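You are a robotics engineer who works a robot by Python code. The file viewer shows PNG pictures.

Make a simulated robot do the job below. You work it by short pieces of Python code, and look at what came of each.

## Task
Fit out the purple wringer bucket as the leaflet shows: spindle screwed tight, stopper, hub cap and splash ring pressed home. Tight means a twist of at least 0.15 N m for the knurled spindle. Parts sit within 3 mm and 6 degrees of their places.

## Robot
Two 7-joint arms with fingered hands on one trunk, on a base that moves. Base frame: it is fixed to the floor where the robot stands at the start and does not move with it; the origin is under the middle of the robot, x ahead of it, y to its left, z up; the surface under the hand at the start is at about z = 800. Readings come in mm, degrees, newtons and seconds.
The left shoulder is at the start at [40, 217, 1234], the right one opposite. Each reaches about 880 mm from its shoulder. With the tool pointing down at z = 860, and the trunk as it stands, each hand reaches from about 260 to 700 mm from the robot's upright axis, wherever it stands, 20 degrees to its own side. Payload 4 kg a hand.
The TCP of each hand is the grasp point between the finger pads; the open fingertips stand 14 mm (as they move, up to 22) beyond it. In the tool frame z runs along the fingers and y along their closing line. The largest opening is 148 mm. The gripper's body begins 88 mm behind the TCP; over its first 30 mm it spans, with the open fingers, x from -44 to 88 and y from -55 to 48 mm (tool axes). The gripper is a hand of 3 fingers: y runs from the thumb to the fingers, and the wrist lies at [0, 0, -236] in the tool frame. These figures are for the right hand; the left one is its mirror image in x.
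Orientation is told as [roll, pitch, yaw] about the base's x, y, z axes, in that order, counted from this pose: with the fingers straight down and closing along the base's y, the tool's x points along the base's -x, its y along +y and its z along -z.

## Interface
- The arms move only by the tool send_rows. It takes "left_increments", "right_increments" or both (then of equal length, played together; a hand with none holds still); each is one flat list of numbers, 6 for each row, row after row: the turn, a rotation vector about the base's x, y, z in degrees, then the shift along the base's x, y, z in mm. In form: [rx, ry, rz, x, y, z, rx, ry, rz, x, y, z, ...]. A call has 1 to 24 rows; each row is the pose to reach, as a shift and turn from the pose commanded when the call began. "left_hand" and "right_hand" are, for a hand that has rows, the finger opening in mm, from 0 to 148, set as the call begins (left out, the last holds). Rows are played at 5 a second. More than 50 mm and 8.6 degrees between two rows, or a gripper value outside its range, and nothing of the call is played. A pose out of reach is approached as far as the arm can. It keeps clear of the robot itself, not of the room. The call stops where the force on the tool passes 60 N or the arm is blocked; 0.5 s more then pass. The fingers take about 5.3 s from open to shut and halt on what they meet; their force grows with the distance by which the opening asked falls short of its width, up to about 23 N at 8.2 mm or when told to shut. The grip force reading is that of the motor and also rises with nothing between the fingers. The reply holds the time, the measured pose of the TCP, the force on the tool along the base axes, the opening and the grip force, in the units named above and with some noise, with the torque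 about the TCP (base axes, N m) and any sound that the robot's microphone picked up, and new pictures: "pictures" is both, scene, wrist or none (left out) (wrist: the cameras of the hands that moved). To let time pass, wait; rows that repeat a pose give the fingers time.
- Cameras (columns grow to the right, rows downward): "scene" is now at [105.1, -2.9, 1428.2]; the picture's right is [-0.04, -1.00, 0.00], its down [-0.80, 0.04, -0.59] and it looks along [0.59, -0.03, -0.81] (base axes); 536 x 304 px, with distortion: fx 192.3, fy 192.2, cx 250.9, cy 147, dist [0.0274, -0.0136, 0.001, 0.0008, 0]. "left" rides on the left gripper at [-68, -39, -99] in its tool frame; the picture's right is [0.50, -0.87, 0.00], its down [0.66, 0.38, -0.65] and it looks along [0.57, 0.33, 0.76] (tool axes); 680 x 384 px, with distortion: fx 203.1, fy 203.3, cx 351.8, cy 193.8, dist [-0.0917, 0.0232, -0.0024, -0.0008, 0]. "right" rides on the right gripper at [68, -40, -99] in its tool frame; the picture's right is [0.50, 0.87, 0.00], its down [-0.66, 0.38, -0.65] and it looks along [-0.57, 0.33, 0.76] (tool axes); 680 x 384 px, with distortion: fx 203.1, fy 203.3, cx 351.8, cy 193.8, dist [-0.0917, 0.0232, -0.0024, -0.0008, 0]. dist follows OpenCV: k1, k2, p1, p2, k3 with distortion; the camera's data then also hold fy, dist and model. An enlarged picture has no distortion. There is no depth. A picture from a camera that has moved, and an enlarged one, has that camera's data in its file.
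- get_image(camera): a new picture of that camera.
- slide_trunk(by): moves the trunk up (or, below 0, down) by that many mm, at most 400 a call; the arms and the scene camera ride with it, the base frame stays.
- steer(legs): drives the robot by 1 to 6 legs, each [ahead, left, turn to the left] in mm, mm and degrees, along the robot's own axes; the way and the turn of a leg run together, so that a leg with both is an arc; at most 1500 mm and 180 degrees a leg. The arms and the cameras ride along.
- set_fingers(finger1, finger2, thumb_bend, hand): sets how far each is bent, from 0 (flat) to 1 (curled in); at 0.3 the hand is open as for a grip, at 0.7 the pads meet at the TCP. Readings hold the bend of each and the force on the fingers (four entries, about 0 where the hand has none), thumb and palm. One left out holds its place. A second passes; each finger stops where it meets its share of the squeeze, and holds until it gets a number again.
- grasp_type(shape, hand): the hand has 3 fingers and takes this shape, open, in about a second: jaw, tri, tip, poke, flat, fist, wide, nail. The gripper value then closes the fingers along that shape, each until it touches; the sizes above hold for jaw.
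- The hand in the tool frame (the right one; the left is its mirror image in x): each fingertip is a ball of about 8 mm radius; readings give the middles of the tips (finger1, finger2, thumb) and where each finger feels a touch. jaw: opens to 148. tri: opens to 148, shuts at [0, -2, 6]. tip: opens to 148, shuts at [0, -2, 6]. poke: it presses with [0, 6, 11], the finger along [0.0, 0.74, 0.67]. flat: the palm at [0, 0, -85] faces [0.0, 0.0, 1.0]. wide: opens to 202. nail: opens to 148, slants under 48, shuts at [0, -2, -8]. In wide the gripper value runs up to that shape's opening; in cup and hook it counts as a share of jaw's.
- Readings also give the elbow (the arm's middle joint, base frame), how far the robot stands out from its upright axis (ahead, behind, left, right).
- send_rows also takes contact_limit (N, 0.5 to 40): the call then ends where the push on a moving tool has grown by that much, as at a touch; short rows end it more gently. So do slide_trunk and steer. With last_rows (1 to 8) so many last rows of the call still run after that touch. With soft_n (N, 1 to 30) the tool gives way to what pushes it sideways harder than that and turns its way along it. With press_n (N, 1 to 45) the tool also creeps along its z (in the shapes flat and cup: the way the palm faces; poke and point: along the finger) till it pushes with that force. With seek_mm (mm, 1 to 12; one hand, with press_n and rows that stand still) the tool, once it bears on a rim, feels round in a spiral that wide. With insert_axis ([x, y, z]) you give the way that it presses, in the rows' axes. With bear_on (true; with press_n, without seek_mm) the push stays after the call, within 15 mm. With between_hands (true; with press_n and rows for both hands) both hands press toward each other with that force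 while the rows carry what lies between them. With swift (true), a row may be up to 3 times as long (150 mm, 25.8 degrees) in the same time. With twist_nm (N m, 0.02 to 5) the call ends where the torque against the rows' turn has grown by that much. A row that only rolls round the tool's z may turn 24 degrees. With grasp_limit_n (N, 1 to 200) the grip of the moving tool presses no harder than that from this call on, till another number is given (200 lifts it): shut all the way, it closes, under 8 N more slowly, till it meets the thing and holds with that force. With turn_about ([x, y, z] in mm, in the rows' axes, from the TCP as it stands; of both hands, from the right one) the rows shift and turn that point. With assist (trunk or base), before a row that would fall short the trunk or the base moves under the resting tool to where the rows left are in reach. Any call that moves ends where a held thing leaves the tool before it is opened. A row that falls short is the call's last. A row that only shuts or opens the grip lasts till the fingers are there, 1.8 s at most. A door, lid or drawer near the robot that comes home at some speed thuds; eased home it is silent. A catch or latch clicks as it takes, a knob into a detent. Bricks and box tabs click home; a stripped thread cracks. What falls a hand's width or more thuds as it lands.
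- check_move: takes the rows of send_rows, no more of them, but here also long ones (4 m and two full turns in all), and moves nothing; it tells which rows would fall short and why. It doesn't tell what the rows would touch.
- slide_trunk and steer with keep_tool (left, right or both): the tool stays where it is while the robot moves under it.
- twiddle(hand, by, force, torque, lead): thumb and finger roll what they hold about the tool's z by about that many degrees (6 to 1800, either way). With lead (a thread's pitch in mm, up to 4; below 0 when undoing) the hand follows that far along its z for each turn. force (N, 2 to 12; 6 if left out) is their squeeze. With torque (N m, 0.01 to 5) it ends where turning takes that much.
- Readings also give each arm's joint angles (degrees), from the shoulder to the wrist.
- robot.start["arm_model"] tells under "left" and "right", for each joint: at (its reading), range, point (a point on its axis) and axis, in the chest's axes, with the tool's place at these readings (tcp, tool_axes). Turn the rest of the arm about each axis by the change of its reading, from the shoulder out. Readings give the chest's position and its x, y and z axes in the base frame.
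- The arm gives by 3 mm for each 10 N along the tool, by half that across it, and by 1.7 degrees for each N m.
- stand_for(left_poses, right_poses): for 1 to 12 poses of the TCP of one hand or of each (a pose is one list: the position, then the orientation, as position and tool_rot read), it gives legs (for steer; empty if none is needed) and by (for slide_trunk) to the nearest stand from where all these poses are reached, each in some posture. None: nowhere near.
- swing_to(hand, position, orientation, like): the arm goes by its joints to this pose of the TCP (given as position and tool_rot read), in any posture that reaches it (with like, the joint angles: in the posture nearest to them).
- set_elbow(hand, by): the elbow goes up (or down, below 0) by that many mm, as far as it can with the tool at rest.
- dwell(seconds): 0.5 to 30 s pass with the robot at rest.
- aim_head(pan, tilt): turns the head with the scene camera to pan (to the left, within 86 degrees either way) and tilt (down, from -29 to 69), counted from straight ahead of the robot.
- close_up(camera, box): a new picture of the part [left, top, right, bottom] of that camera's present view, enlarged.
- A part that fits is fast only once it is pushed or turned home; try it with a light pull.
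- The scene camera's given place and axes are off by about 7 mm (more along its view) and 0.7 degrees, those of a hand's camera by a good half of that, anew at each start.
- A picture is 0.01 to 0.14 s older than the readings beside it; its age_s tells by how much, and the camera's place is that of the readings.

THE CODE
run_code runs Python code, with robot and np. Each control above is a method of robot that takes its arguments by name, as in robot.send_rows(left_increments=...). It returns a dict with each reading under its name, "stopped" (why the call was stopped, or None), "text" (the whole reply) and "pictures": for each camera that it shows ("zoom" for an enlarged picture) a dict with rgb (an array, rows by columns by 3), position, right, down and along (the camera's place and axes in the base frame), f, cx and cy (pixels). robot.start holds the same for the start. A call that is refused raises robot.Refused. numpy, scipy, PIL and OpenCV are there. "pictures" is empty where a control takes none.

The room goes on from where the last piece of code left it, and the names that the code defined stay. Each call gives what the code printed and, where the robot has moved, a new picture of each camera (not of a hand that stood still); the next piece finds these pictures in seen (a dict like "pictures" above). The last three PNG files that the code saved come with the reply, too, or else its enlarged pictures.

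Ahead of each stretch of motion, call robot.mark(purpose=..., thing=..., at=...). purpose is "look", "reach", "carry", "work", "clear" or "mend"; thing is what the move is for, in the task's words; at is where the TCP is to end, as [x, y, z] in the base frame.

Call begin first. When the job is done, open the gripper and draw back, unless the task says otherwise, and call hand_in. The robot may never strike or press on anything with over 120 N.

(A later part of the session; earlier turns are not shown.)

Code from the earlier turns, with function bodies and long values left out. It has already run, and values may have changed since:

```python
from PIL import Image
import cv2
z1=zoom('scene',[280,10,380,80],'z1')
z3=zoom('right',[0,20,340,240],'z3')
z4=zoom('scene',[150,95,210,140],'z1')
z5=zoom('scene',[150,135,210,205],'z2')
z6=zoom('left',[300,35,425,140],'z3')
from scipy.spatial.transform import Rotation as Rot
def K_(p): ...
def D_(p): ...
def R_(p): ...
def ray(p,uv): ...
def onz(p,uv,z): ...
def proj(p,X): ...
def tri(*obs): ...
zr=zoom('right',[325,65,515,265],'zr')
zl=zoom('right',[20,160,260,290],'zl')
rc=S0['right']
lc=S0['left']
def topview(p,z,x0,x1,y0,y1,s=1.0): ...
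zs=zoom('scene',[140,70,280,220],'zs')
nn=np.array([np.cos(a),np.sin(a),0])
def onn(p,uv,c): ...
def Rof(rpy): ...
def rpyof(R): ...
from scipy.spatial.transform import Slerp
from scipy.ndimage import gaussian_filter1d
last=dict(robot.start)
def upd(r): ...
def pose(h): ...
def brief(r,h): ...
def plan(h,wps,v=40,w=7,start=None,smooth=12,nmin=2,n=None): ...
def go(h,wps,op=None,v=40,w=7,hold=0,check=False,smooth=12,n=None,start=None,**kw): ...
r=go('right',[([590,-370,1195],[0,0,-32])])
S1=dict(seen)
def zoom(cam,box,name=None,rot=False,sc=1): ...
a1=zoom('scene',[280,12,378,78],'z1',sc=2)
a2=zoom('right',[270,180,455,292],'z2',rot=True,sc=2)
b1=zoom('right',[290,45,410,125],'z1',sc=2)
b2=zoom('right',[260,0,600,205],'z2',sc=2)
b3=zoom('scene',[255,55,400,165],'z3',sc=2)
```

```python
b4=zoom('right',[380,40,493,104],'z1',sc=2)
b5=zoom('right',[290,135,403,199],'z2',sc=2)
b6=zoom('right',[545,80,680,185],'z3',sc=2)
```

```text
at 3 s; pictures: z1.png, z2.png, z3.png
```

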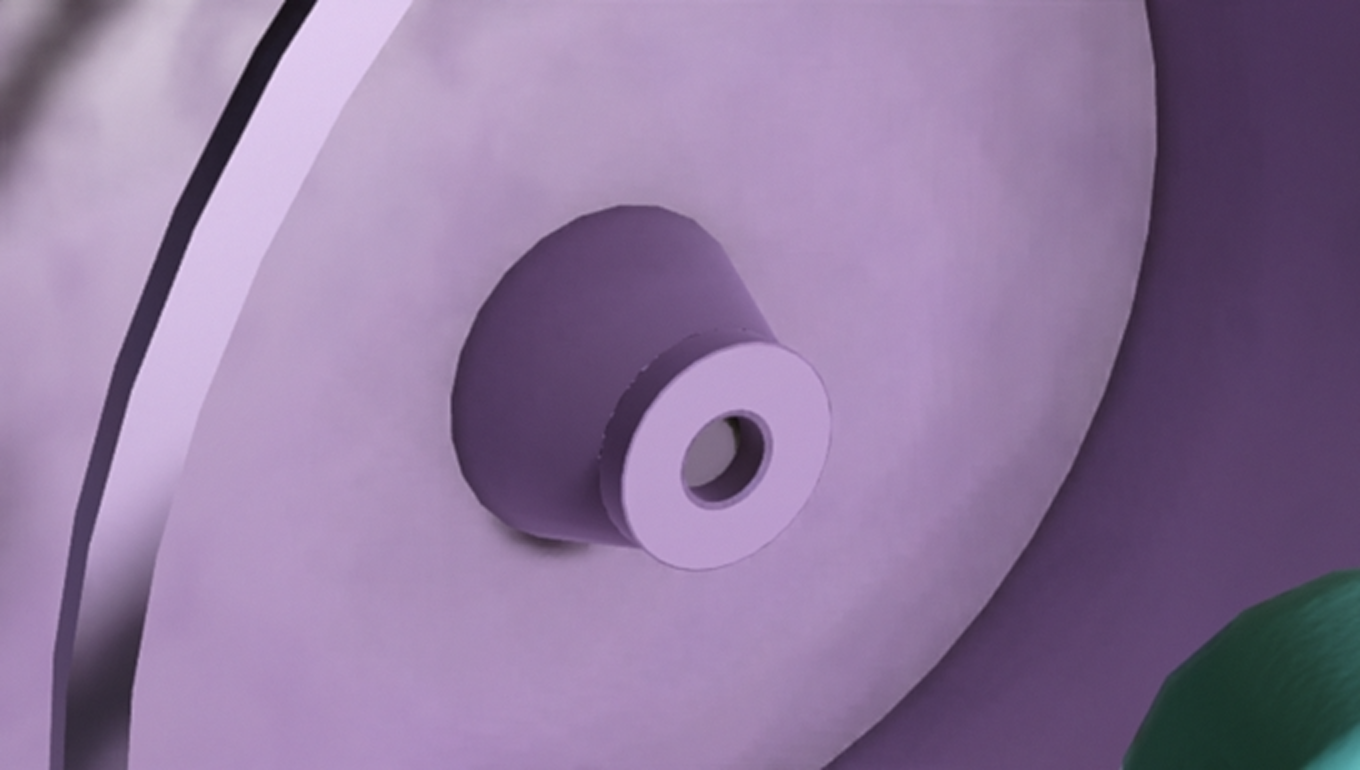

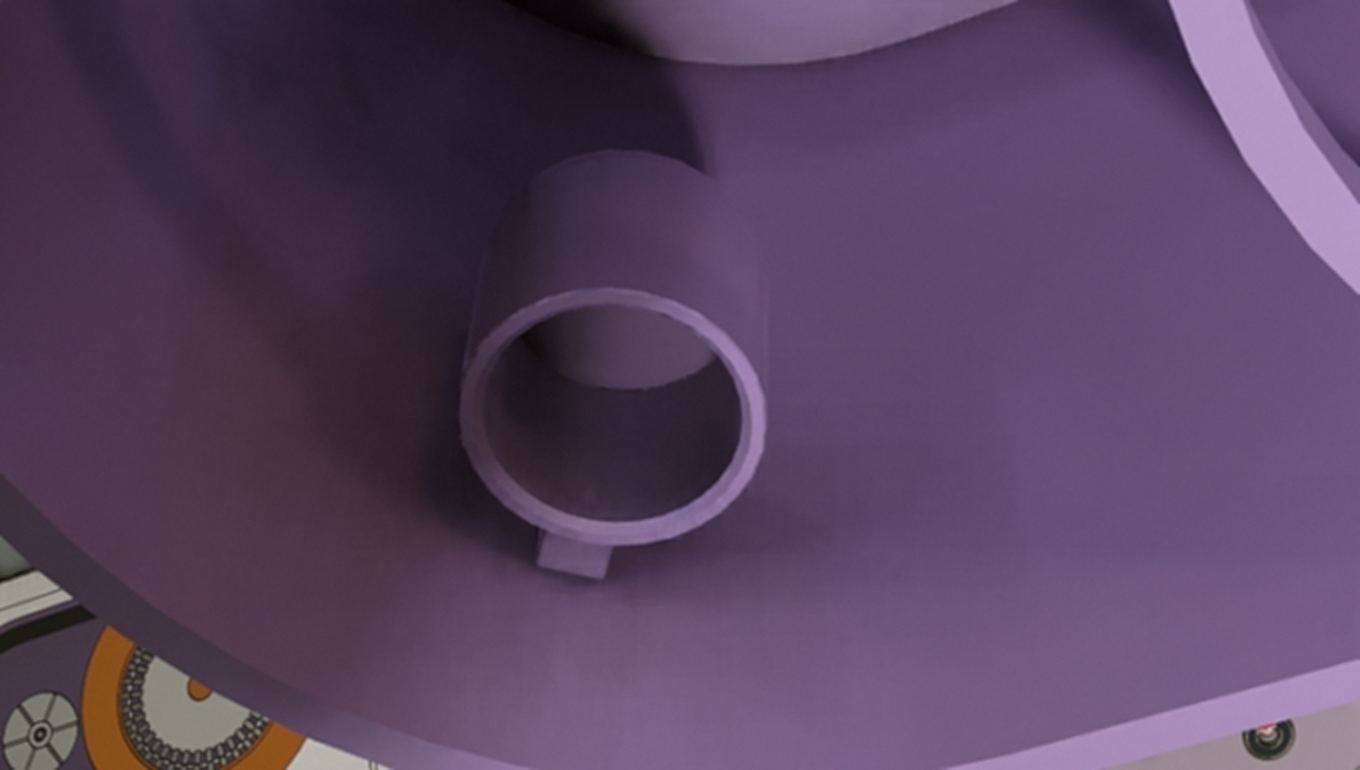

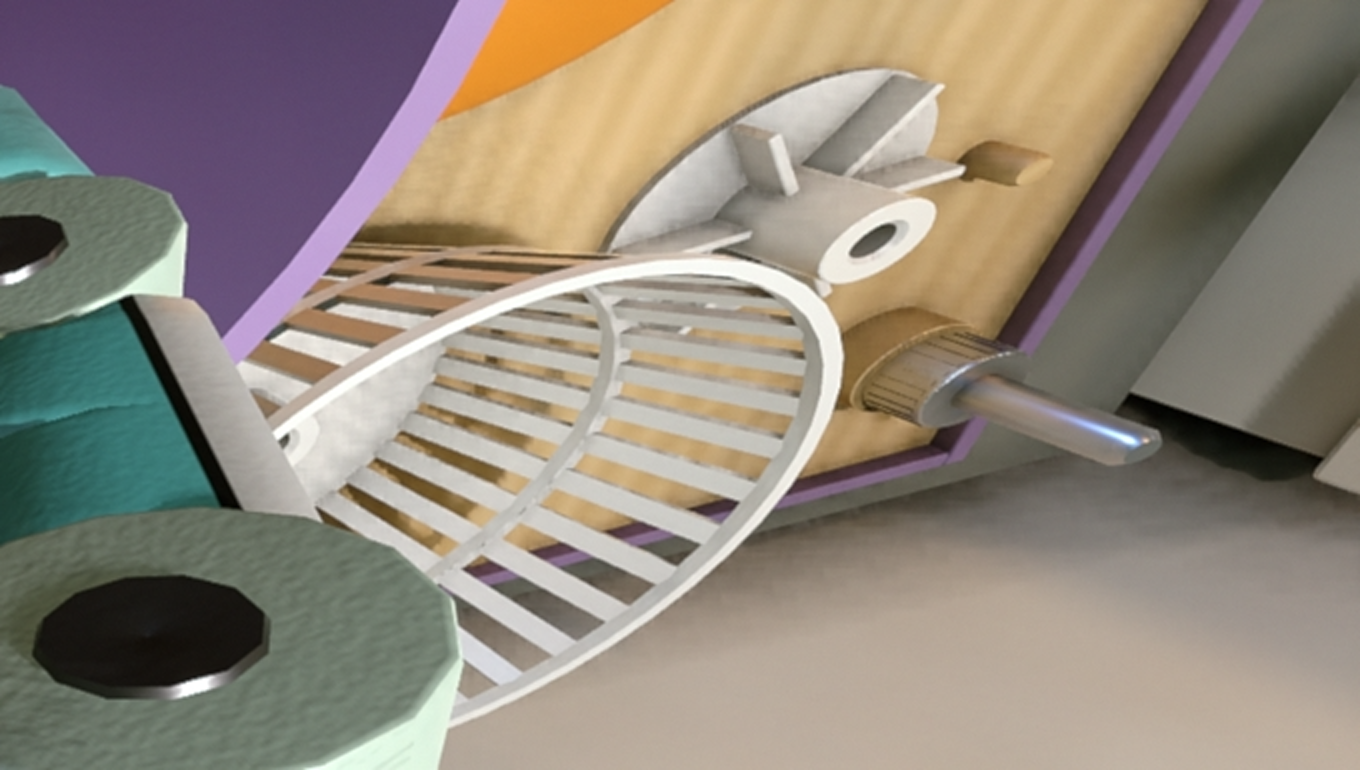

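```python
from scipy.optimize import least_squares
OBS=[]
def ob(name,cam,p,uv,s=1,rot=False,sig=1.0):
    uv=(np.array(uv,float)+.5)/s-.5
    if rot: uv=np.array([p['rgb'].shape[1]-1,p['rgb'].shape[0]-1])-uv
    o,d=ray(p,uv);Rc=R_(p)
    OBS.append(dict(name=name,cam=cam,o=o,R=Rc,d=Rc.T@d,sig=np.hypot(sig/p['f'],0.0005),view=cam+str(np.round(o,1))))
for a_ in [('post','right',b4,(727,458),2),('post','right',z3,(487,205)),('drain','right',b1,(393,467),2),('drain','right',z3,(291,113)),
 ('holder','right',b5,(613,414),2),('holder','scene',b3,(645,136),2),
 ('rotor','right',b6,(877,240),2),('rotor','scene',z4,(278,159)),('rotor','right',zr,(331,298)),
 ('spindle','right',b6,(1135,446),2),('spindle','scene',z4,(135,55)),('spindle','right',zr,(351,346)),
 ('peg','right',b6,(1034,171),2),('peg','scene',z4,(187,202)),('peg','right',zr,(357,293)),
 ('mat1','right',b6,(962,459),2),('mat1','scene',z4,(92,97)),
 ('lTL','scene',a1,(132,202),2),('lTR','scene',a1,(908,43),2),('lTL','right',a2,(94,231),2,True),('lTR','right',a2,(1210,29),2,True),('lTR','right',zl,(22,311)),
 ('l23','scene',a1,(662,370),2),('l23','right',a2,(928,403),2,True),('l23','right',zl,(300,179)),
 ('arcb','right',b2,(741,650),2),('arcb','scene',b3,(381,102),2),('arcf','right',b2,(704,30),2),('arcf','scene',b3,(598,339),2),
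 ('bearing','scene',z5,(280,159)),('bearing','left',z6,(395,222)),('bearing','right',zr,(425,177)),
 ('cap','scene',z5,(272,260)),('cap','left',z6,(469,343)),
 ('bottle','scene',z5,(205,37)),('bottle','left',z6,(297,222)),('bottle','right',zr,(444,260)),
 ('stopper','scene',z5,(229,31)),('stopper','left',z6,(224,108)),('stopper','right',zr,(401,256)),
 ('bhub','scene',z4,(499,88)),('bhub','right',zr,(246,292)),
 ('mat3','scene',zs,(401,209)),('mat3','right',zr,(226,30)),('mat2','scene',zs,(194,289)),('mat2','left',lc,(402,146)),
 ('tabc','left',lc,(402,174)),('tabc','right',zr,(618,24))]: ob(*a_)
CAL={c:np.zeros(6) for c in('scene','left','right')};PT={}
def solve(verbose=True,zfix={}):
    names=sorted({o['name'] for o in OBS});names=[n for n in names if len({o['view'] for o in OBS if o['name']==n})>1 or n in zfix]
    O=[o for o in OBS if o['name'] in names];views=sorted({o['view'] for o in O});cams=list(CAL)
    def init(n):
        A=np.eye(3)*1e-6;b=A@np.array([600,0,850.])
        for o in O:
            if o['name']==n: d=o['R']@o['d'];M=np.eye(3)-np.outer(d,d);A=A+M;b=b+M@o['o']
        return np.linalg.solve(A,b)
    x0=np.r_[np.concatenate([CAL[c] for c in cams]),np.zeros(6*len(views)),np.concatenate([PT.get(n,init(n)) for n in names])]
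    ci=np.array([cams.index(o['cam']) for o in O]);vi=np.array([views.index(o['view']) for o in O]);ni=np.array([names.index(o['name']) for o in O])
    oo=np.array([o['o'] for o in O]);RR=np.array([o['R'] for o in O]);dd=np.array([o['d'] for o in O]);sg=np.array([o['sig'] for o in O])
    pr=np.array([[.012]*3+[6,6,9],[.007]*3+[3.5,3.5,5],[.007]*3+[3.5,3.5,5]])
    def f(x,raw=False):
        C=x[:18].reshape(3,6);V=x[18:18+6*len(views)].reshape(-1,6);P=x[18+6*len(views):].reshape(-1,3)
        c=C[ci]+V[vi]
        q=np.einsum('nji,nj->ni',RR,P[ni]-oo)-c[:,3:];dist=np.linalg.norm(q,axis=1)[:,None]
        e=q/dist-Rot.from_rotvec(c[:,:3]).apply(dd)
        if raw:return np.linalg.norm(e*dist,axis=1)
        return np.r_[(e/sg[:,None]).ravel(),(C/pr).ravel(),(V/np.array([.0012]*3+[.3]*3)).ravel(),[(P[names.index(n),2]-z)/s for n,(z,s) in zfix.items()]]
    s=least_squares(f,x0,loss='soft_l1',f_scale=2,x_scale='jac');x=s.x
    sd=np.sqrt(np.diag(np.linalg.inv(s.jac.T@s.jac)))
    for i,c in enumerate(cams):
        CAL[c]=x[6*i:6*i+6];print(c,np.degrees(CAL[c][:3]),CAL[c][3:],'+-',np.degrees(sd[6*i:6*i+3]),sd[6*i+3:6*i+6])
    res=f(x,True);k=18+6*len(views)
    for i,n in enumerate(names):
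        PT[n]=x[k+3*i:k+3*i+3]
        if verbose is True or n in verbose:print(n,PT[n].round(1),'+-',sd[k+3*i:k+3*i+3].round(1),res[ni==i].round(1))
def cal(p,cam):
    q=dict(p);Rc=R_(p);c=CAL[cam];q['position']=p['position']+Rc@c[3:];M=Rc@Rot.from_rotvec(c[:3]).as_matrix()
    q['right'],q['down'],q['along']=M.T;return q
solve()
print(b1['position'],b2['position'],b4['position'],b1['along'],b4['along'])
```

```text
scene [-0.49 -0.09 -0.32] [3.17 4.86 1.96] +- [0.32 0.3  0.24] [3.94 4.39 4.3 ]
left [-0.06 -0.24  0.3 ] [ 0.31 -0.68 -0.22] +- [0.32 0.37 0.38] [3.27 3.02 4.14]
right [-0.51 -0.19 -0.52] [1.26 2.67 0.36] +- [0.25 0.22 0.2 ] [2.23 3.04 3.57]
arcb [ 710.9 -203.5 1018.7] +- [4.1 3.  4.7] [0.7 1.3]
arcf [ 499.3 -279.4 1017.1] +- [2.8 2.3 4.6] [0.2 0.4]
bearing [439.4 218.3 823.3] +- [3.3 3.9 5.4] [0.4 0.3 0.3]
bhub [742.6 128.8 838.9] +- [6.1 4.2 6.8] [0.3 1.4]
bottle [490.5 255.4 920.8] +- [3.2 3.8 4.8] [0.3 0.  1. ]
cap [350.7 207.6 830.7] +- [3.2 3.9 5.2] [0.2 0.1]
drain [ 630.8 -447.8  824.5] +- [3.9 2.6 6.9] [0.1 0.9]
holder [ 727.7 -397.3  977.9] +- [4.7 2.7 5.7] [0.  0.6]
l23 [ 938.6 -450.5  970. ] +- [7.1 3.6 5.8] [0.3 0.2 0.8]
lTL [ 899.2 -172.7 1068.8] +- [5.  3.4 4.6] [0.3 0.2]
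lTR [1043.9 -562.6 1069.7] +- [11.   5.6  6.1] [0.4 0.  0.5]
mat1 [762.8 400.2 821.2] +- [5.6 5.8 5.8] [0.3 0.1]
mat2 [300.6 223.3 819.6] +- [3.6 4.3 6.3] [0.6 1.3]
mat3 [ 430.2 -108.3  810. ] +- [3.1 2.8 7.6] [0.2 0.1]
peg [659.3 313.9 828.2] +- [4.6 4.9 5.4] [0.4 0.3 4. ]
post [ 592.4 -206.8  883.2] +- [3.4 2.8 5.4] [0.  0.4]
rotor [672.  254.7 850.6] +- [4.5 4.5 5.2] [0.3 0.  0.6]
spindle [723.  337.3 889.9] +- [4.9 5.1 5.2] [0.2 0.  0.5]
stopper [540.5 267.6 862.2] +- [3.6 4.2 5.8] [0.8 0.3 0.7]
tabc [212.4 254.2 806.1] +- [4.4 5.4 6.9] [0.4 0.2]
[ 509.5 -369.1 1290.9] [ 509.5 -369.1 1290.9] [ 509.5 -369.1 1290.9] [ 0.66 -0.02 -0.76] [ 0.66 -0.02 -0.76]
at 3 s; pictures: none, as the robot has not moved
```

```python
def P2(uv,s=2): return (np.array(uv,float)+.5)/s-.5
B2=cal(b2,'right');B3=cal(b3,'scene');B1=cal(b1,'right');B4=cal(b4,'right');B5=cal(b5,'right')
rim_in=[onz(B2,P2(u),1018) for u in [(600,52),(400,145),(270,210),(170,272),(110,355),(88,450),(105,570),(170,670),(270,730),(390,746),(560,708),(850,620),(1130,428),(1220,290),(1258,150),(1250,50)]]
arc_in=[onz(B2,P2(u),1018) for u in [(704,30),(620,130),(560,220),(515,340),(508,440),(535,540),(610,620),(700,650)]]
arc_out=[onz(B2,P2(u),1018) for u in [(660,38),(583,140),(540,210),(497,320),(484,440),(510,550),(590,633),(690,662)]]
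floor=[onz(B2,P2(u),816) for u in [(720,38),(790,55),(840,125),(852,200),(830,290),(780,370),(700,430),(560,480),(400,536),(320,520),(250,460),(224,370),(240,290),(290,230),(400,172)]]
ax=np.radians(20.3)
def stad(P,c,a,L,r):
    u=np.array([np.sin(a),-np.cos(a)]);d=np.array(P)[:,:2]-c;s=np.clip(d@u,0,L);return np.linalg.norm(d-s[:,None]*u,axis=1)-r
for n,P in(('rim',rim_in),('floor',floor)):
    s=least_squares(lambda x:stad(P,x[:2],x[2],x[3],x[4]),[592,-207,ax,170,110]);print(n,s.x,np.degrees(s.x[2]),s.fun.round(1))
def circ(P):
    P=np.array(P)[:,:2];s=least_squares(lambda x:np.linalg.norm(P-x[:2],axis=1)-x[2],[*P.mean(0),20]);return s.x,s.fun.round(1)
print(circ(arc_in),circ(arc_out))
def cpx(p,uvs,z,s=2): return circ([onz(p,P2(u,s),z) for u in uvs])
print('drain out',cpx(B1,[(322,465),(390,393),(458,470),(395,543)],824),'in',cpx(B1,[(349,465),(392,420),(438,470),(397,516)],824))
print('pin base',cpx(B1,[(676,518),(722,469),(770,520),(750,559)],820),[ (z,onz(B1,P2((722,554)),z)) for z in(835,845,855)],cpx(B1,[(707,554),(722,539),(738,554),(722,569)],845))
print('post',cpx(B4,[(623,480),(700,570),(831,420),(760,341)],883),cpx(B4,[(681,470),(712,509),(773,445),(740,409)],883))
print('holder',cpx(B5,[(485,410),(610,304),(742,420),(615,522)],978),cpx(B5,[(461,410),(610,288),(766,420),(615,545)],978))
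Z6=cal(z6,'left');Z4=cal(z4,'scene');Z5=cal(z5,'scene');ZR=cal(zr,'right');ZS=cal(zs,'scene');B6=cal(b6,'right')
print('bearing',cpx(Z6,[(366,222),(395,192),(424,222),(394,252)],823,1),cpx(Z6,[(384,222),(395,210),(406,222),(395,234)],823,1))
print('cap',cpx(Z6,[(448,343),(469,363),(490,343)],831,1))
print('bottle cap',cpx(Z6,[(273,222),(297,249),(321,222)],921,1))
print('stopper',cpx(Z6,[(206,108),(224,90),(243,108),(224,127)],862,1))
print('ring',cpx(ZS,[(231,175),(300,226),(368,165),(300,113)],822,1),cpx(ZS,[(256,170),(300,203),(345,165),(300,131)],830,1))
print('ring',cpx(ZR,[(208,170),(290,247),(399,150),(320,79)],822,1))
for z in (890,905,920):print('basket',z,cpx(ZS,[(225,57),(270,85),(316,48),(272,23)],z,1),cpx(ZR,[(193,318),(255,356),(306,320),(245,285)],z,1))
print('rotor',cpx(Z4,[(257,160),(278,144),(300,158),(279,175)],851,1),cpx(Z4,[(226,205),(285,246),(360,190),(320,153)],818,1))
c1=zoom('scene',[40,0,200,110],'z1',sc=2)
c2=zoom('scene',[340,0,470,70],'z2',sc=2)
c3=zoom('left',[305,40,395,108],'z3',sc=2)
```

```text
rim [ 590.32 -207.3     0.35  180.87  117.61] 20.24696437444512 [-1.2  0.7  1.1  1.1  0.3 -1.3 -1.   1.1  0.8 -0.4  1.2 -2.5  1.2  1.3 -0.5 -1.9]
floor [ 591.55 -209.55    0.34  173.91   98.88] 19.667847582015145 [-0.7  0.5 -0.6  0.2 -0.   0.5 -0.3 -0.7  1.6 -1.3  0.2  0.1  0.6 -0.2  0.1]
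(array([ 592.51, -205.33,  118.75]), array([ 0.2, -0.9,  0.3,  0.8,  0.1, -0.5, -0.4,  0.4])) (array([ 594.9 , -209.35,  123.94]), array([ 0.8, -0.6, -0.2, -0.1, -0.4,  0.6,  0.4, -0.4]))
drain out (array([ 631.44, -448.55,   16.41]), array([-0.2,  0.2, -0.2,  0.2])) in (array([ 631.24, -447.71,   10.6 ]), array([ 0., -0.,  0., -0.]))
pin base (array([ 645.7 , -369.16,   11.47]), array([ 0. , -0. ,  0.1, -0.1])) [(835, array([ 649.18, -369.47,  835.  ])), (845, array([ 646.18, -369.44,  845.  ])), (855, array([ 643.17, -369.4 ,  855.  ]))] (array([ 646.2 , -369.31,    3.49]), array([ 0.2, -0.1,  0.1, -0.1]))
post (array([ 592.77, -206.7 ,   16.86]), array([-0.1,  0.1, -0.1,  0.1])) (array([ 592.85, -206.53,    7.41]), array([ 0., -0.,  0., -0.]))
holder (array([ 728.23, -397.13,   20.44]), array([-0.2,  0.2, -0.2,  0.2])) (array([ 729.2 , -397.18,   24.23]), array([-0.2,  0.2, -0.2,  0.2]))
bearing (array([439.12, 218.31,  16.9 ]), array([ 0.4, -0.4,  0.4, -0.4])) (array([439.42, 218.15,   6.58]), array([-0.,  0., -0.,  0.]))
cap (array([350.75, 207.55,  13.75]), array([-0.,  0., -0.]))
bottle cap (array([489.87, 255.75,  11.15]), array([-0.,  0., -0.]))
stopper (array([539.98, 267.84,   8.4 ]), array([ 0.8, -0.7,  0.7, -0.7]))
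ring (array([525.35,  70.8 , 126.8 ]), array([-0.4,  0.4, -0.4,  0.3])) (array([517.7 ,  68.44,  80.67]), array([ 0.5, -0.5,  0.5, -0.4]))
ring (array([526.07,  72.71, 127.69]), array([-0.,  0., -0.,  0.]))
basket 890 (array([762.77, 132.52,  95.72]), array([-2.3,  2.4, -2.3,  2.3])) (array([763.23, 143.59,  95.7 ]), array([-1.4,  1.2, -1.4,  1.6]))
basket 905 (array([744.21, 128.63,  93.03]), array([-2.3,  2.3, -2.3,  2.2])) (array([747.3 , 131.1 ,  91.84]), array([-1.4,  1.2, -1.4,  1.6]))
basket 920 (array([725.65, 124.74,  90.34]), array([-2.2,  2.2, -2.2,  2.2])) (array([731.36, 118.62,  87.99]), array([-1.3,  1.1, -1.3,  1.5]))
rotor (array([671.05, 254.02,  13.03]), array([-0.2,  0.2, -0.2,  0.2])) (array([670.39, 254.26,  40.28]), array([ 0.5, -0.6,  0.7, -0.6]))
at 3 s; pictures: z1.png, z2.png, z3.png
```

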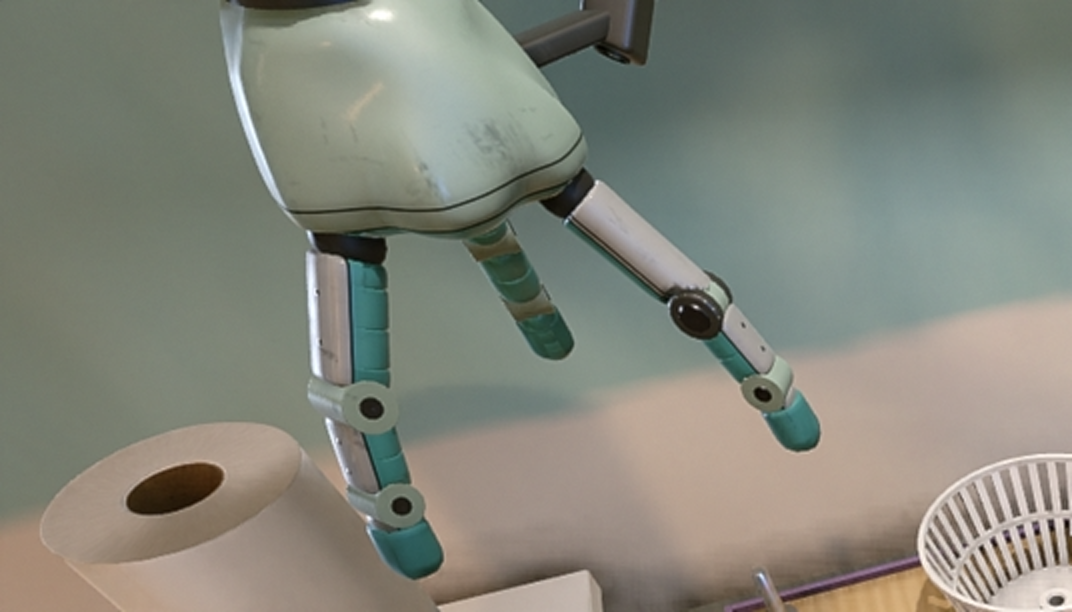

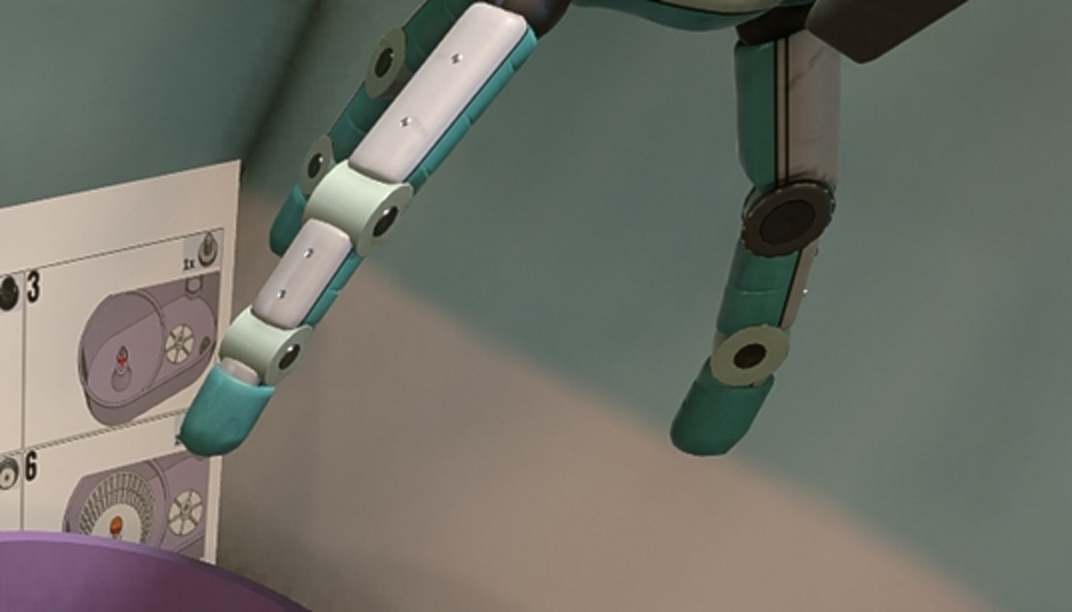

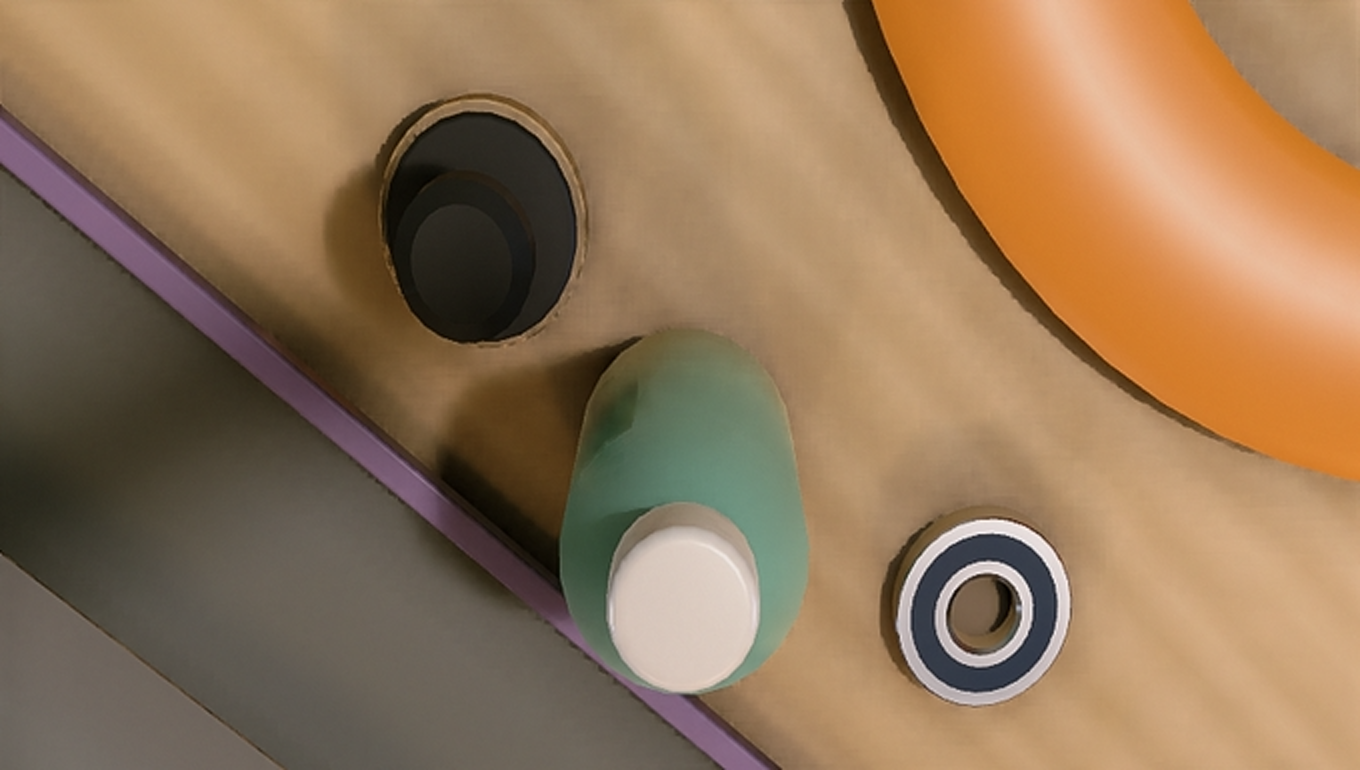

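```python
def draw(p,curves,name,s=2):
    im=cv2.resize(p['rgb'],None,fx=s,fy=s,interpolation=cv2.INTER_CUBIC).copy()
    cols=[(255,0,0),(0,255,0),(0,128,255),(255,255,0),(255,0,255),(0,255,255)]
    for i,c in enumerate(curves):
        uv=((proj(p,c)+.5)*s-.5)
        if len(uv)==1: cv2.drawMarker(im,tuple(int(round(x)) for x in uv[0]),cols[i%6],cv2.MARKER_CROSS,14,1)
        else: cv2.polylines(im,[np.round(np.clip(uv,-1e5,1e5)*16).astype(np.int32)],False,cols[i%6],1,cv2.LINE_AA,4)
    if name:Image.fromarray(im).save(name+'.png')
    return im
def ring(c,r,n=48,ry=None):
    t=np.linspace(0,2*np.pi,n+1);return np.array(c,float)+np.stack([r*np.cos(t),(ry or r)*np.sin(t),0*t],1)
def tw(ps,X): return ps[0]+np.atleast_2d(np.array(X,float))@ps[1].T
box=lambda z:np.array([[44,48,z],[-44,48,z],[-44,-48,z],[44,-48,z],[44,48,z]])
pr0=(np.array(robot.start['right_position']),Rof(robot.start['right_tool_rot']))
def hm(m): return [box(-88),ring([0,0,-88],44,ry=48),ring([0,0,-136],44,ry=48),ring([0,0,-160],32),[[68*m,-40,-99]],[[71,41,6]],[[-71,41,6]],[[0,-82,6]]]
draw(cal(z1,'scene'),[tw(pr0,c) for c in hm(1)],'z1')
draw(cal(c1,'scene'),[tw(pose('left'),c) for c in hm(-1)],'z2')
draw(cal(c2,'scene'),[tw(pose('right'),c) for c in hm(1)],'z3')
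```

```text
at 3 s; pictures: z1.png, z2.png, z3.png
```

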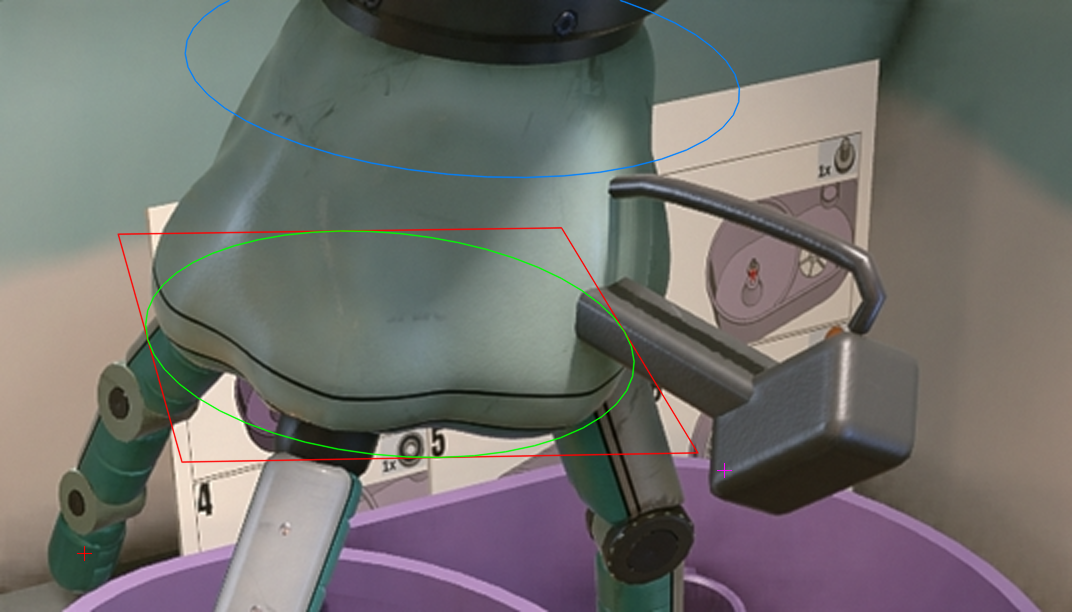

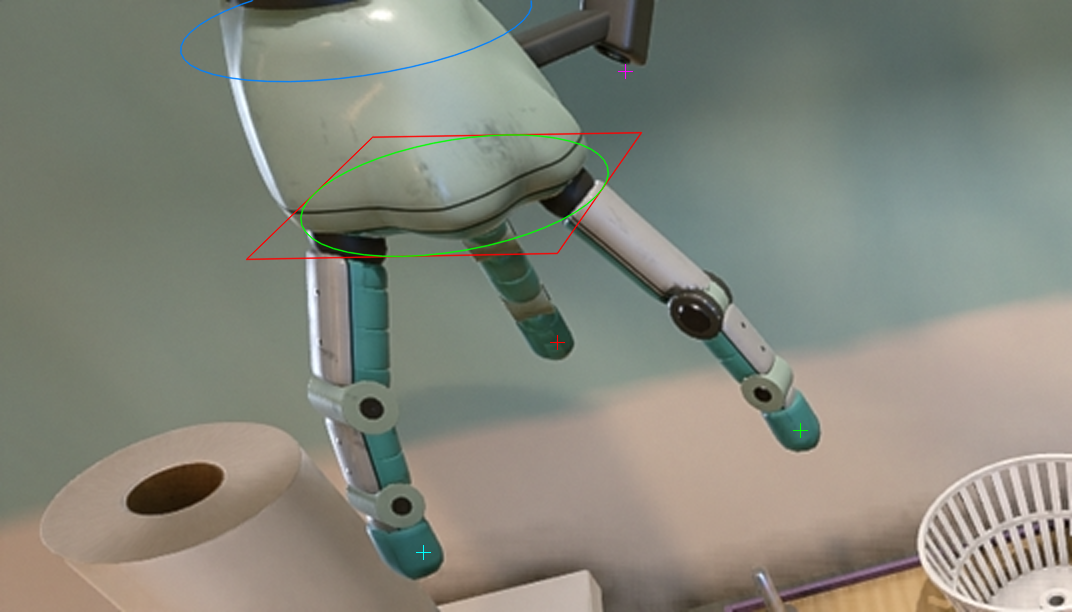

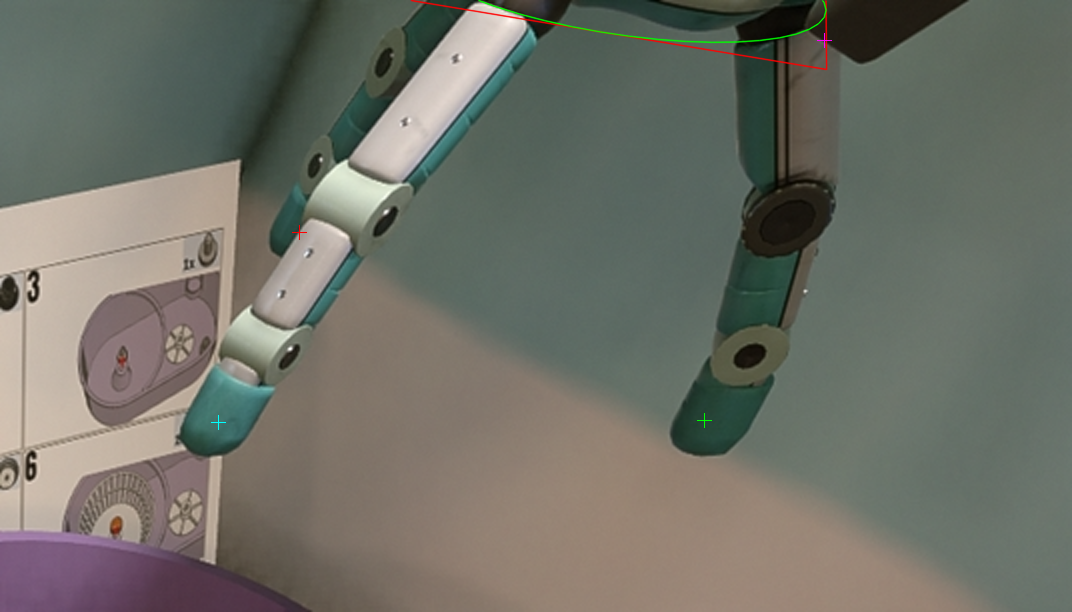

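```python
RC=cal(rc,'right');SC=cal(S1['scene'],'scene');LC=cal(lc,'left')
Image.fromarray(cv2.resize(rc['rgb'][0:100,330:680],None,fx=4,fy=4,interpolation=cv2.INTER_CUBIC)).save('z1.png')
for z in (100,250):
    P=np.array([onz(RC,u,z) for u in [(379,0),(386,14),(400,28),(420,36),(440,36),(465,31)]]);print(z,P[:,:2].round().tolist(),(P@nn).round())
d1=zoom('left',[400,40,680,384],'z2',sc=2)
print('wall',[onz(SC,u,0) for u in [(362,193),(428,275)]],[onz(SC,u,805) for u in [(443,127),(400,88)]])
print('plate',[[onz(SC,u,z)[:2].round() for u in [(125,285),(140,243),(170,218),(210,210),(290,208),(316,214),(345,238),(362,277)]] for z in (1000,1100)])
print('roll top',tri((SC,(53,87)),(LC,(139,197))),'cab corner',tri((SC,(141,197)),(LC,(358,163))))
d2=zoom('right',[120,0,340,130],'z3',sc=2)
```

```text
100 [[238.0, -113.0], [262.0, -60.0], [270.0, 25.0], [245.0, 124.0], [195.0, 205.0], [117.0, 291.0]] [183. 224. 262. 273. 254. 212.]
250 [[255.0, -120.0], [275.0, -73.0], [283.0, 0.0], [261.0, 87.0], [217.0, 157.0], [150.0, 232.0]] [197. 232. 265. 275. 258. 221.]
wall [array([ 659.35, -891.1 ,    0.  ]), array([  125.41, -1093.28,     0.  ])] [array([ 623.64, -842.6 ,  805.  ]), array([ 887.51, -789.42,  805.  ])]
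plate [[array([116., 215.]), array([183., 209.]), array([228., 160.]), array([242.,  76.]), array([239., -99.]), array([ 224., -153.]), array([ 176., -200.]), array([ 111., -209.])], [array([112., 163.]), array([164., 158.]), array([199., 121.]), array([209.,  57.]), array([207., -77.]), array([ 196., -119.]), array([ 158., -154.]), array([ 109., -161.])]]
roll top (array([ 564.5,  512.7, 1093.1]), [2.5, 2.5]) cab corner (array([336.7, 322.7, 857.2]), [5.4, 5.4])
at 3 s; pictures: z1.png, z2.png, z3.png
```

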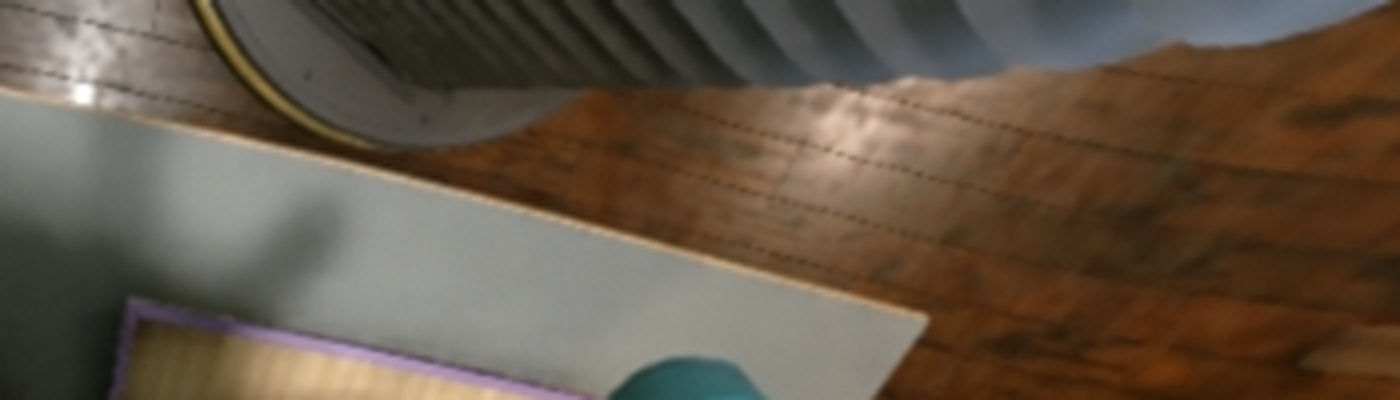

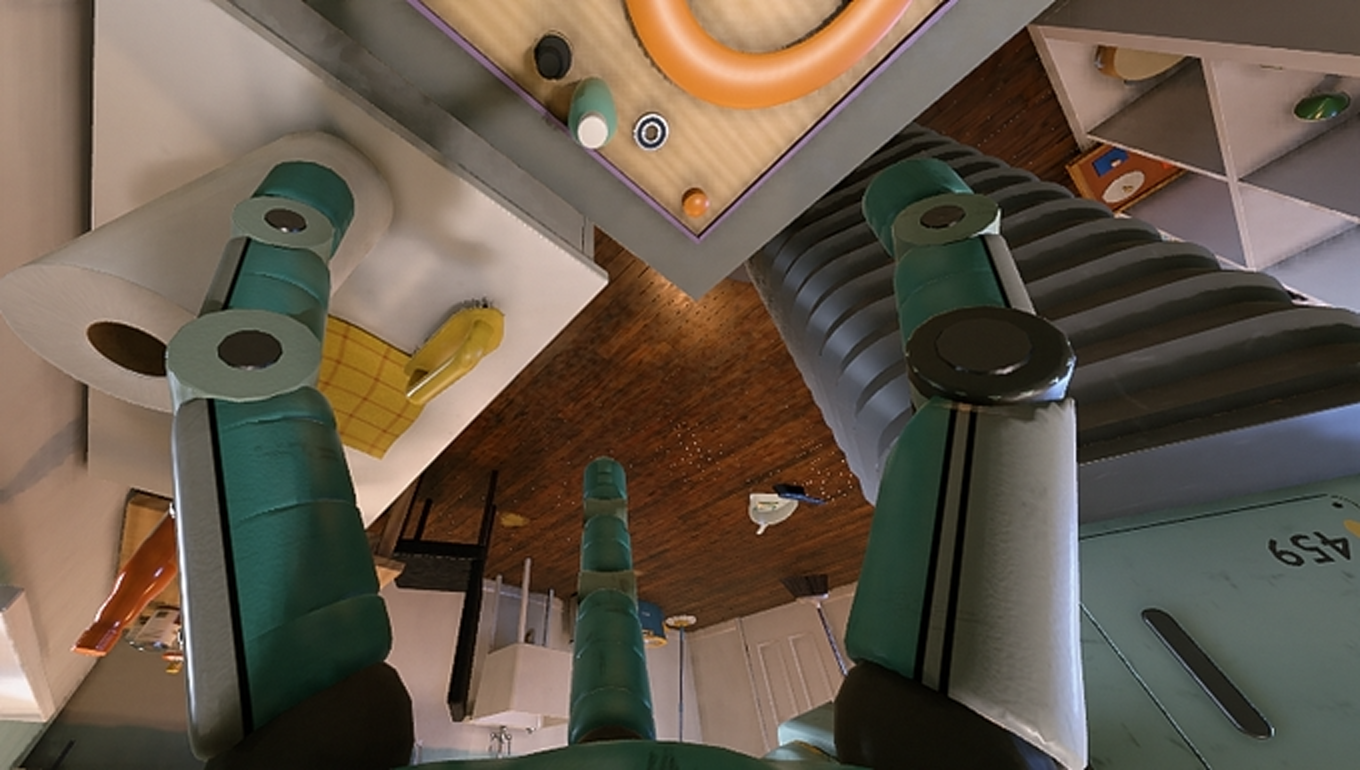

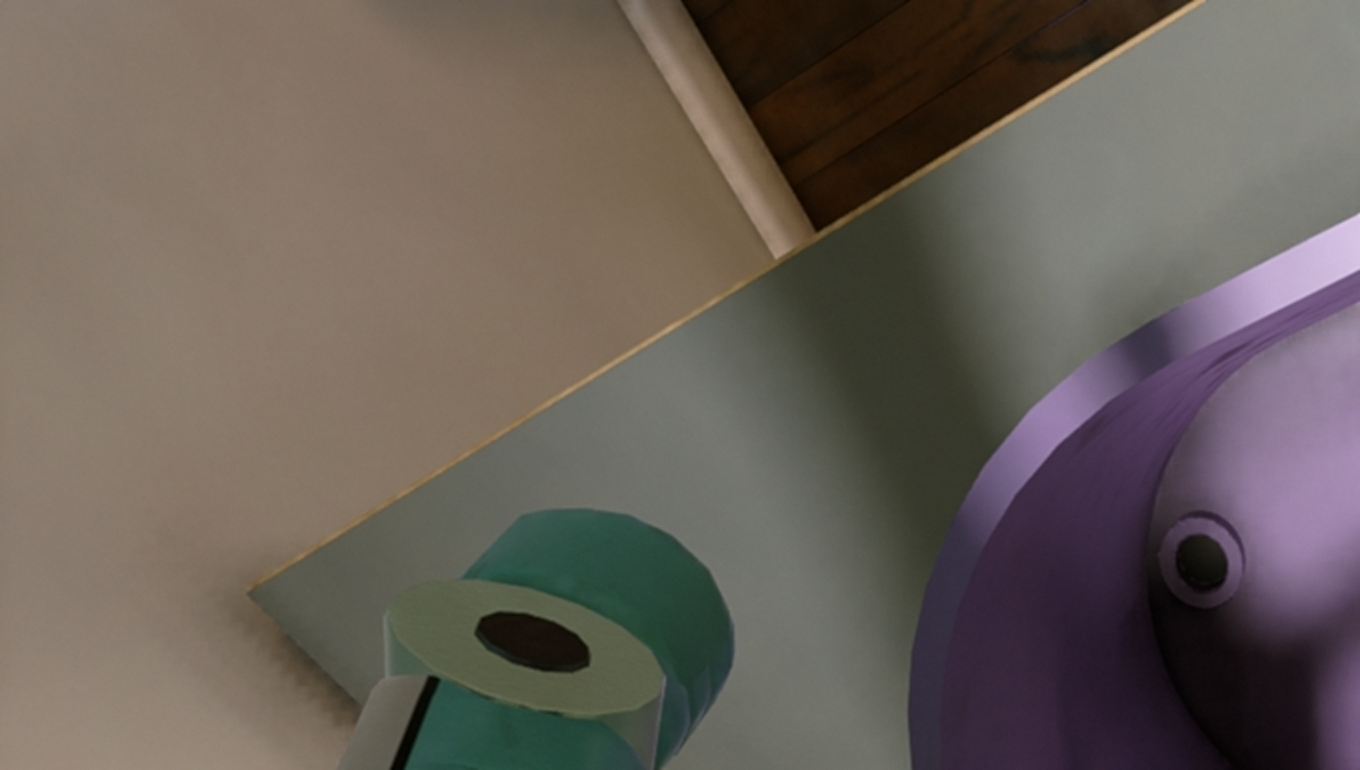

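```python
D2=cal(d2,'right');D1=cal(d1,'left')
a=np.radians(20.2);nn=np.array([np.cos(a),np.sin(a),0]);tt=np.array([-np.sin(a),np.cos(a),0])
for n,X in dict(bb1=onz(D2,P2((820,232)),0),bb2=onz(D2,P2((685,0)),0),tc=onz(D2,P2((248,592)),805),te=onz(D2,P2((1200,3)),805),sh1=onz(D1,P2((1085,148)),0),sh2=onz(D1,P2((1252,268)),0)).items():print(n,X,X@nn,X@tt)
AM=robot.start['arm_model']
def fk(h,q,chest=None):
    m=AM[h];R=np.eye(3);t=np.zeros(3);pts=[]
    for i in range(7):
        p=np.array(m['point'][i]);ax=np.array(m['axis'][i]);ax=ax/np.linalg.norm(ax)
        pts.append(R@p+t)
        Ri=Rot.from_rotvec(ax*np.radians(q[i]-m['at'][i])).as_matrix();t=t+R@(p-Ri@p);R=R@Ri
    cp,cR=chest if chest else (np.array(last['chest position']),np.array(last['chest axes']).T)
    return cp+cR@(R@np.array(m['tcp'])+t),cR@R@np.array(m['tool_axes']).T,cp+np.array(pts)@cR.T
print(fk('right',last['right_joint angles'])[0],last['right_position'])
def ik(h,p,R,q0,chest=None):
    lo,hi=np.array(AM[h]['range']).T
    def f(q):
        P,Q,_=fk(h,q,chest);return np.r_[P-p,np.degrees(Rot.from_matrix(Q@R.T).as_rotvec())*4,(q-q0)*.02]
    s=least_squares(f,np.clip(q0,lo+.1,hi-.1),bounds=(lo,hi));return s.x,np.linalg.norm(s.fun[:6])
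def Rt(cam_az,tilt=0,tilt_az=0):
    # left hand: camera at azimuth cam_az, wrist leaning by tilt toward azimuth tilt_az
    b=np.radians(tilt_az);return Rot.from_rotvec(np.radians(tilt)*np.array([-np.sin(b),np.cos(b),0])).as_matrix()@Rof([0,0,cam_az+30])
ch=(np.array([48,-145,1233.]),Rot.from_euler('z',-48,degrees=True).as_matrix())
q=np.array(last['left_joint angles'])
for n,p,R in [('start',[498,250,1166],Rt(-30)),('stopper',[540,268,860],Rt(74,16,14)),('mid',[600,-100,1090],Rt(100,16,40)),('drain',[631,-448,860],Rt(133,16,73)),('rotor',[671,254,848],Rt(120,7,204)),('mid',[600,-100,1090],Rt(140,7,220)),('pin',[646,-369,855],Rt(165,7,-111)),('spindle',[723,337,842],Rt(165)),('post',[592,-207,897],Rt(180)),('bearing',[439,218,826],Rt(-90)),('basket',[744,128,838],Rt(0)),('cap',[351,208,828],Rt(0)),('ring',[525,71,830],Rt(0)),('bottle',[490,255,918],Rt(60)),('holder',[728,-397,1140],Rt(150))]:
    q,e=ik('left',np.array(p),R,q,ch);print(n,q.round(),round(e,1),fk('left',q,ch)[2][3].round())
C1=cal(c1,'scene')
def ontool(p,uv,ps,nrm,c):
    o,d=ray(p,uv);o=(o-ps[0])@ps[1];d=d@ps[1];nrm=np.array(nrm,float);return o+d*(c-o@nrm)/(d@nrm)
for u in [(694,315),(762,393)]:print(ontool(C1,P2(u),pose('left'),[1,0,0],9))
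print(ontool(C1,P2((562,188)),pose('left'),[1,0,0],0))
```

```text
bb1 [ 548.38 -906.6     0.  ] 201.60138633807205 -1040.194269666649
bb2 [ 395.35 -963.97    0.  ] 38.17582612258239 -1041.1917540395327
tc [ 637.34 -861.27  805.  ] 300.74039433086534 -1028.3691105643727
te [ 473.07 -429.17  805.  ] 295.77879247898727 -566.1245573828501
sh1 [-459.37 -830.83    0.  ] -717.9978738617469 -621.1054231254493
sh2 [-1257.76 -1406.48     0.  ] -1666.0580034947782 -885.6702476396993
[ 583.23 -372.76 1195.71] [589.9, -371.6, 1193.6]
start [ 170.   79. -147.  144. -129.  164.  -54.] 263.2 [ 522.  182. 1317.]
stopper [ 128.  134. -114.   89. -164.  140.  -32.] 0.0 [ 324.  293. 1079.]
mid [ 124.   87. -110.  109. -110.  120.   72.] 0.0 [ 530.  186. 1251.]
drain [  75.   36.  -92.   67. -109.   73.  130.] 0.0 [ 575. -126. 1155.]
rotor [  69.  110. -112.   86.  -98.   52.   69.] 0.0 [ 431.  281. 1257.]
mid [ 113.   81.  -98.  123. -134.  134.  119.] 0.0 [ 550.  153. 1264.]
pin [  73.   35.  -85.   69. -137.  104.  155.] 0.0 [ 571. -129. 1143.]
spindle [  45.   90. -115.   36.  -43.   67.   59.] 0.1 [ 510.  211. 1207.]
post [  48.   63.  -54.  112. -146.  116.  172.] 0.1 [ 566.   71. 1121.]
bearing [  15.  112. -108.  124.   -4.  -15.  172.] 0.1 [ 465.  236. 1339.]
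basket [ 44.  91. -80.  72. 121. -67. 164.] 0.0 [ 518.  202. 1220.]
cap [   5.  106. -116.  135.  132.   39.   93.] 0.0 [ 484.  229. 1309.]
ring [-49. 124. -40. 126. 164.  17. 110.] 0.0 [ 569.   69. 1342.]
bottle [  10.  127. -100.  118.  164.  -10.  153.] 0.0 [ 435.  212. 1424.]
holder [ 93.  21. -45.  31. 164. 154.  75.] 0.0 [ 545. -211. 1275.]
[  9.   -64.39 -48.13]
[  9.   -77.11 -16.46]
[  0.   -34.8  -88.31]
at 3 s; pictures: none, as the robot has not moved
```

```python
def ik(h,p,R,q0,chest=None,mid=0.002):
    lo,hi=np.array(AM[h]['range']).T;qm=np.array([80,55,-80,80,-90,90,0.])
    def f(q):
        P,Q,_=fk(h,q,chest);return np.r_[P-p,np.degrees(Rot.from_matrix(Q@R.T).as_rotvec())*4,(q-q0)*.01,((q-qm)*mid)[:6]]
    s=least_squares(f,np.clip(q0,lo+.1,hi-.1),bounds=(lo,hi),max_nfev=60);return s.x,np.linalg.norm(s.fun[:6])
q=np.array(last['left_joint angles'])
for s in np.linspace(0,1,9):
    chs=(np.array([5+43*s,-145*s,1233.]),Rot.from_euler('z',-48*s,degrees=True).as_matrix())
    q,e=ik('left',np.array([498,250,1166.]),Rt(-30),q,chs);print(q.round(),round(e,1),fk('left',q,chs)[2][3].round())
def simpath(q,wps,ch,start):
    for n,p,R in wps:
        rows=plan('left',[(p,R)],v=90,w=25,start=start);em=0
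        for r_ in rows:
            q,e=ik('left',start[0]+r_[3:],Rot.from_rotvec(np.radians(r_[:3])).as_matrix()@start[1],q,ch);em=max(em,e)
        start=(np.array(p,float),R);print(n,q.round(),round(em,1),fk('left',q,ch)[2][3].round())
    return q
simpath(q,[('rotor',[671,254,848],Rt(90,7,174)),('mid',[600,-100,1090],Rt(140,7,220)),('pin',[646,-369,855],Rt(165,7,-111)),('mid',[600,-100,1090],Rt(100,16,40)),('stopper',[540,268,860],Rt(74,16,14)),('mid',[600,-100,1090],Rt(100,16,40)),('drain',[631,-448,860],Rt(133,16,73)),('spindle',[723,337,842],Rt(165)),('post',[592,-207,897],Rt(165)),('post',[592,-207,897],Rt(0)),('bearing',[439,218,826],Rt(-90)),('cap',[351,208,828],Rt(0)),('bottle',[490,255,918],Rt(60)),('holder',[728,-397,1140],Rt(60))],ch,pose('left'))
```

```text
[ 113.   43.  -95.   93. -116.  124.  -82.] 0.0 [ 304.  443. 1345.]
[ 116.   54.  -97.  100. -117.  127.  -83.] 0.0 [ 310.  447. 1338.]
[ 121.   65. -100.  105. -120.  131.  -85.] 0.0 [ 315.  446. 1324.]
[ 128.   76. -104.  109. -127.  141.  -91.] 0.0 [ 320.  441. 1302.]
[ 139.   87. -108.  112. -147.  162. -109.] 0.0 [ 329.  426. 1266.]
[  78.  100.  -46.  114. -148.  164. -115.] 0.0 [ 318.  413. 1263.]
[  83.  113.  -52.  115. -144.  160. -118.] 0.0 [ 300.  394. 1267.]
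[  84.  125.  -55.  114. -141.  157. -122.] 0.0 [ 281.  369. 1272.]
[  83.  137.  -57.  111. -138.  153. -128.] 0.0 [ 263.  337. 1278.]
rotor [ 144.  132. -118.   84. -164.  116.   -4.] 0.0 [ 366.  257. 1043.]
mid [ 139.   79. -127.  123. -126.  124.  125.] 0.0 [ 544.  157. 1291.]
pin [  84.   33. -109.   69. -115.   88.  164.] 0.0 [ 576. -144. 1194.]
mid [ 114.   88.  -99.  109. -110.  121.   72.] 0.0 [ 531.  185. 1248.]
stopper [  94.  123. -119.   89. -113.   94.   -2.] 0.0 [ 353.  319. 1206.]
mid [ 100.   88.  -85.  109. -111.  122.   71.] 0.0 [ 531.  185. 1245.]
drain [  72.   36.  -85.   67. -115.   78.  128.] 0.0 [ 572. -123. 1141.]
spindle [  54.   90. -123.   36.  -43.   67.   59.] 0.0 [ 510.  211. 1207.]
post [  70.   66.  -83.  112. -132.   98.  169.] 0.0 [ 581.   69. 1178.]
post [  86.   66. -105.  112. -124.   87.   10.] 0.0 [ 587.   60. 1216.]
bearing [  55.  122. -127.  124. -130.   30.  -94.] 0.0 [ 368.  303. 1318.]
cap [  81.  147. -137.  135. -143.   59.  -29.] 0.0 [ 194.  338. 1255.]
bottle [  82.  140. -107.  118. -118.   80.    3.] 0.0 [ 246.  339. 1260.]
holder [ 104.   24.  -94.   31. -130.  127.   10.] 0.0 [ 548. -192. 1316.]
at 3 s; pictures: none, as the robot has not moved
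```

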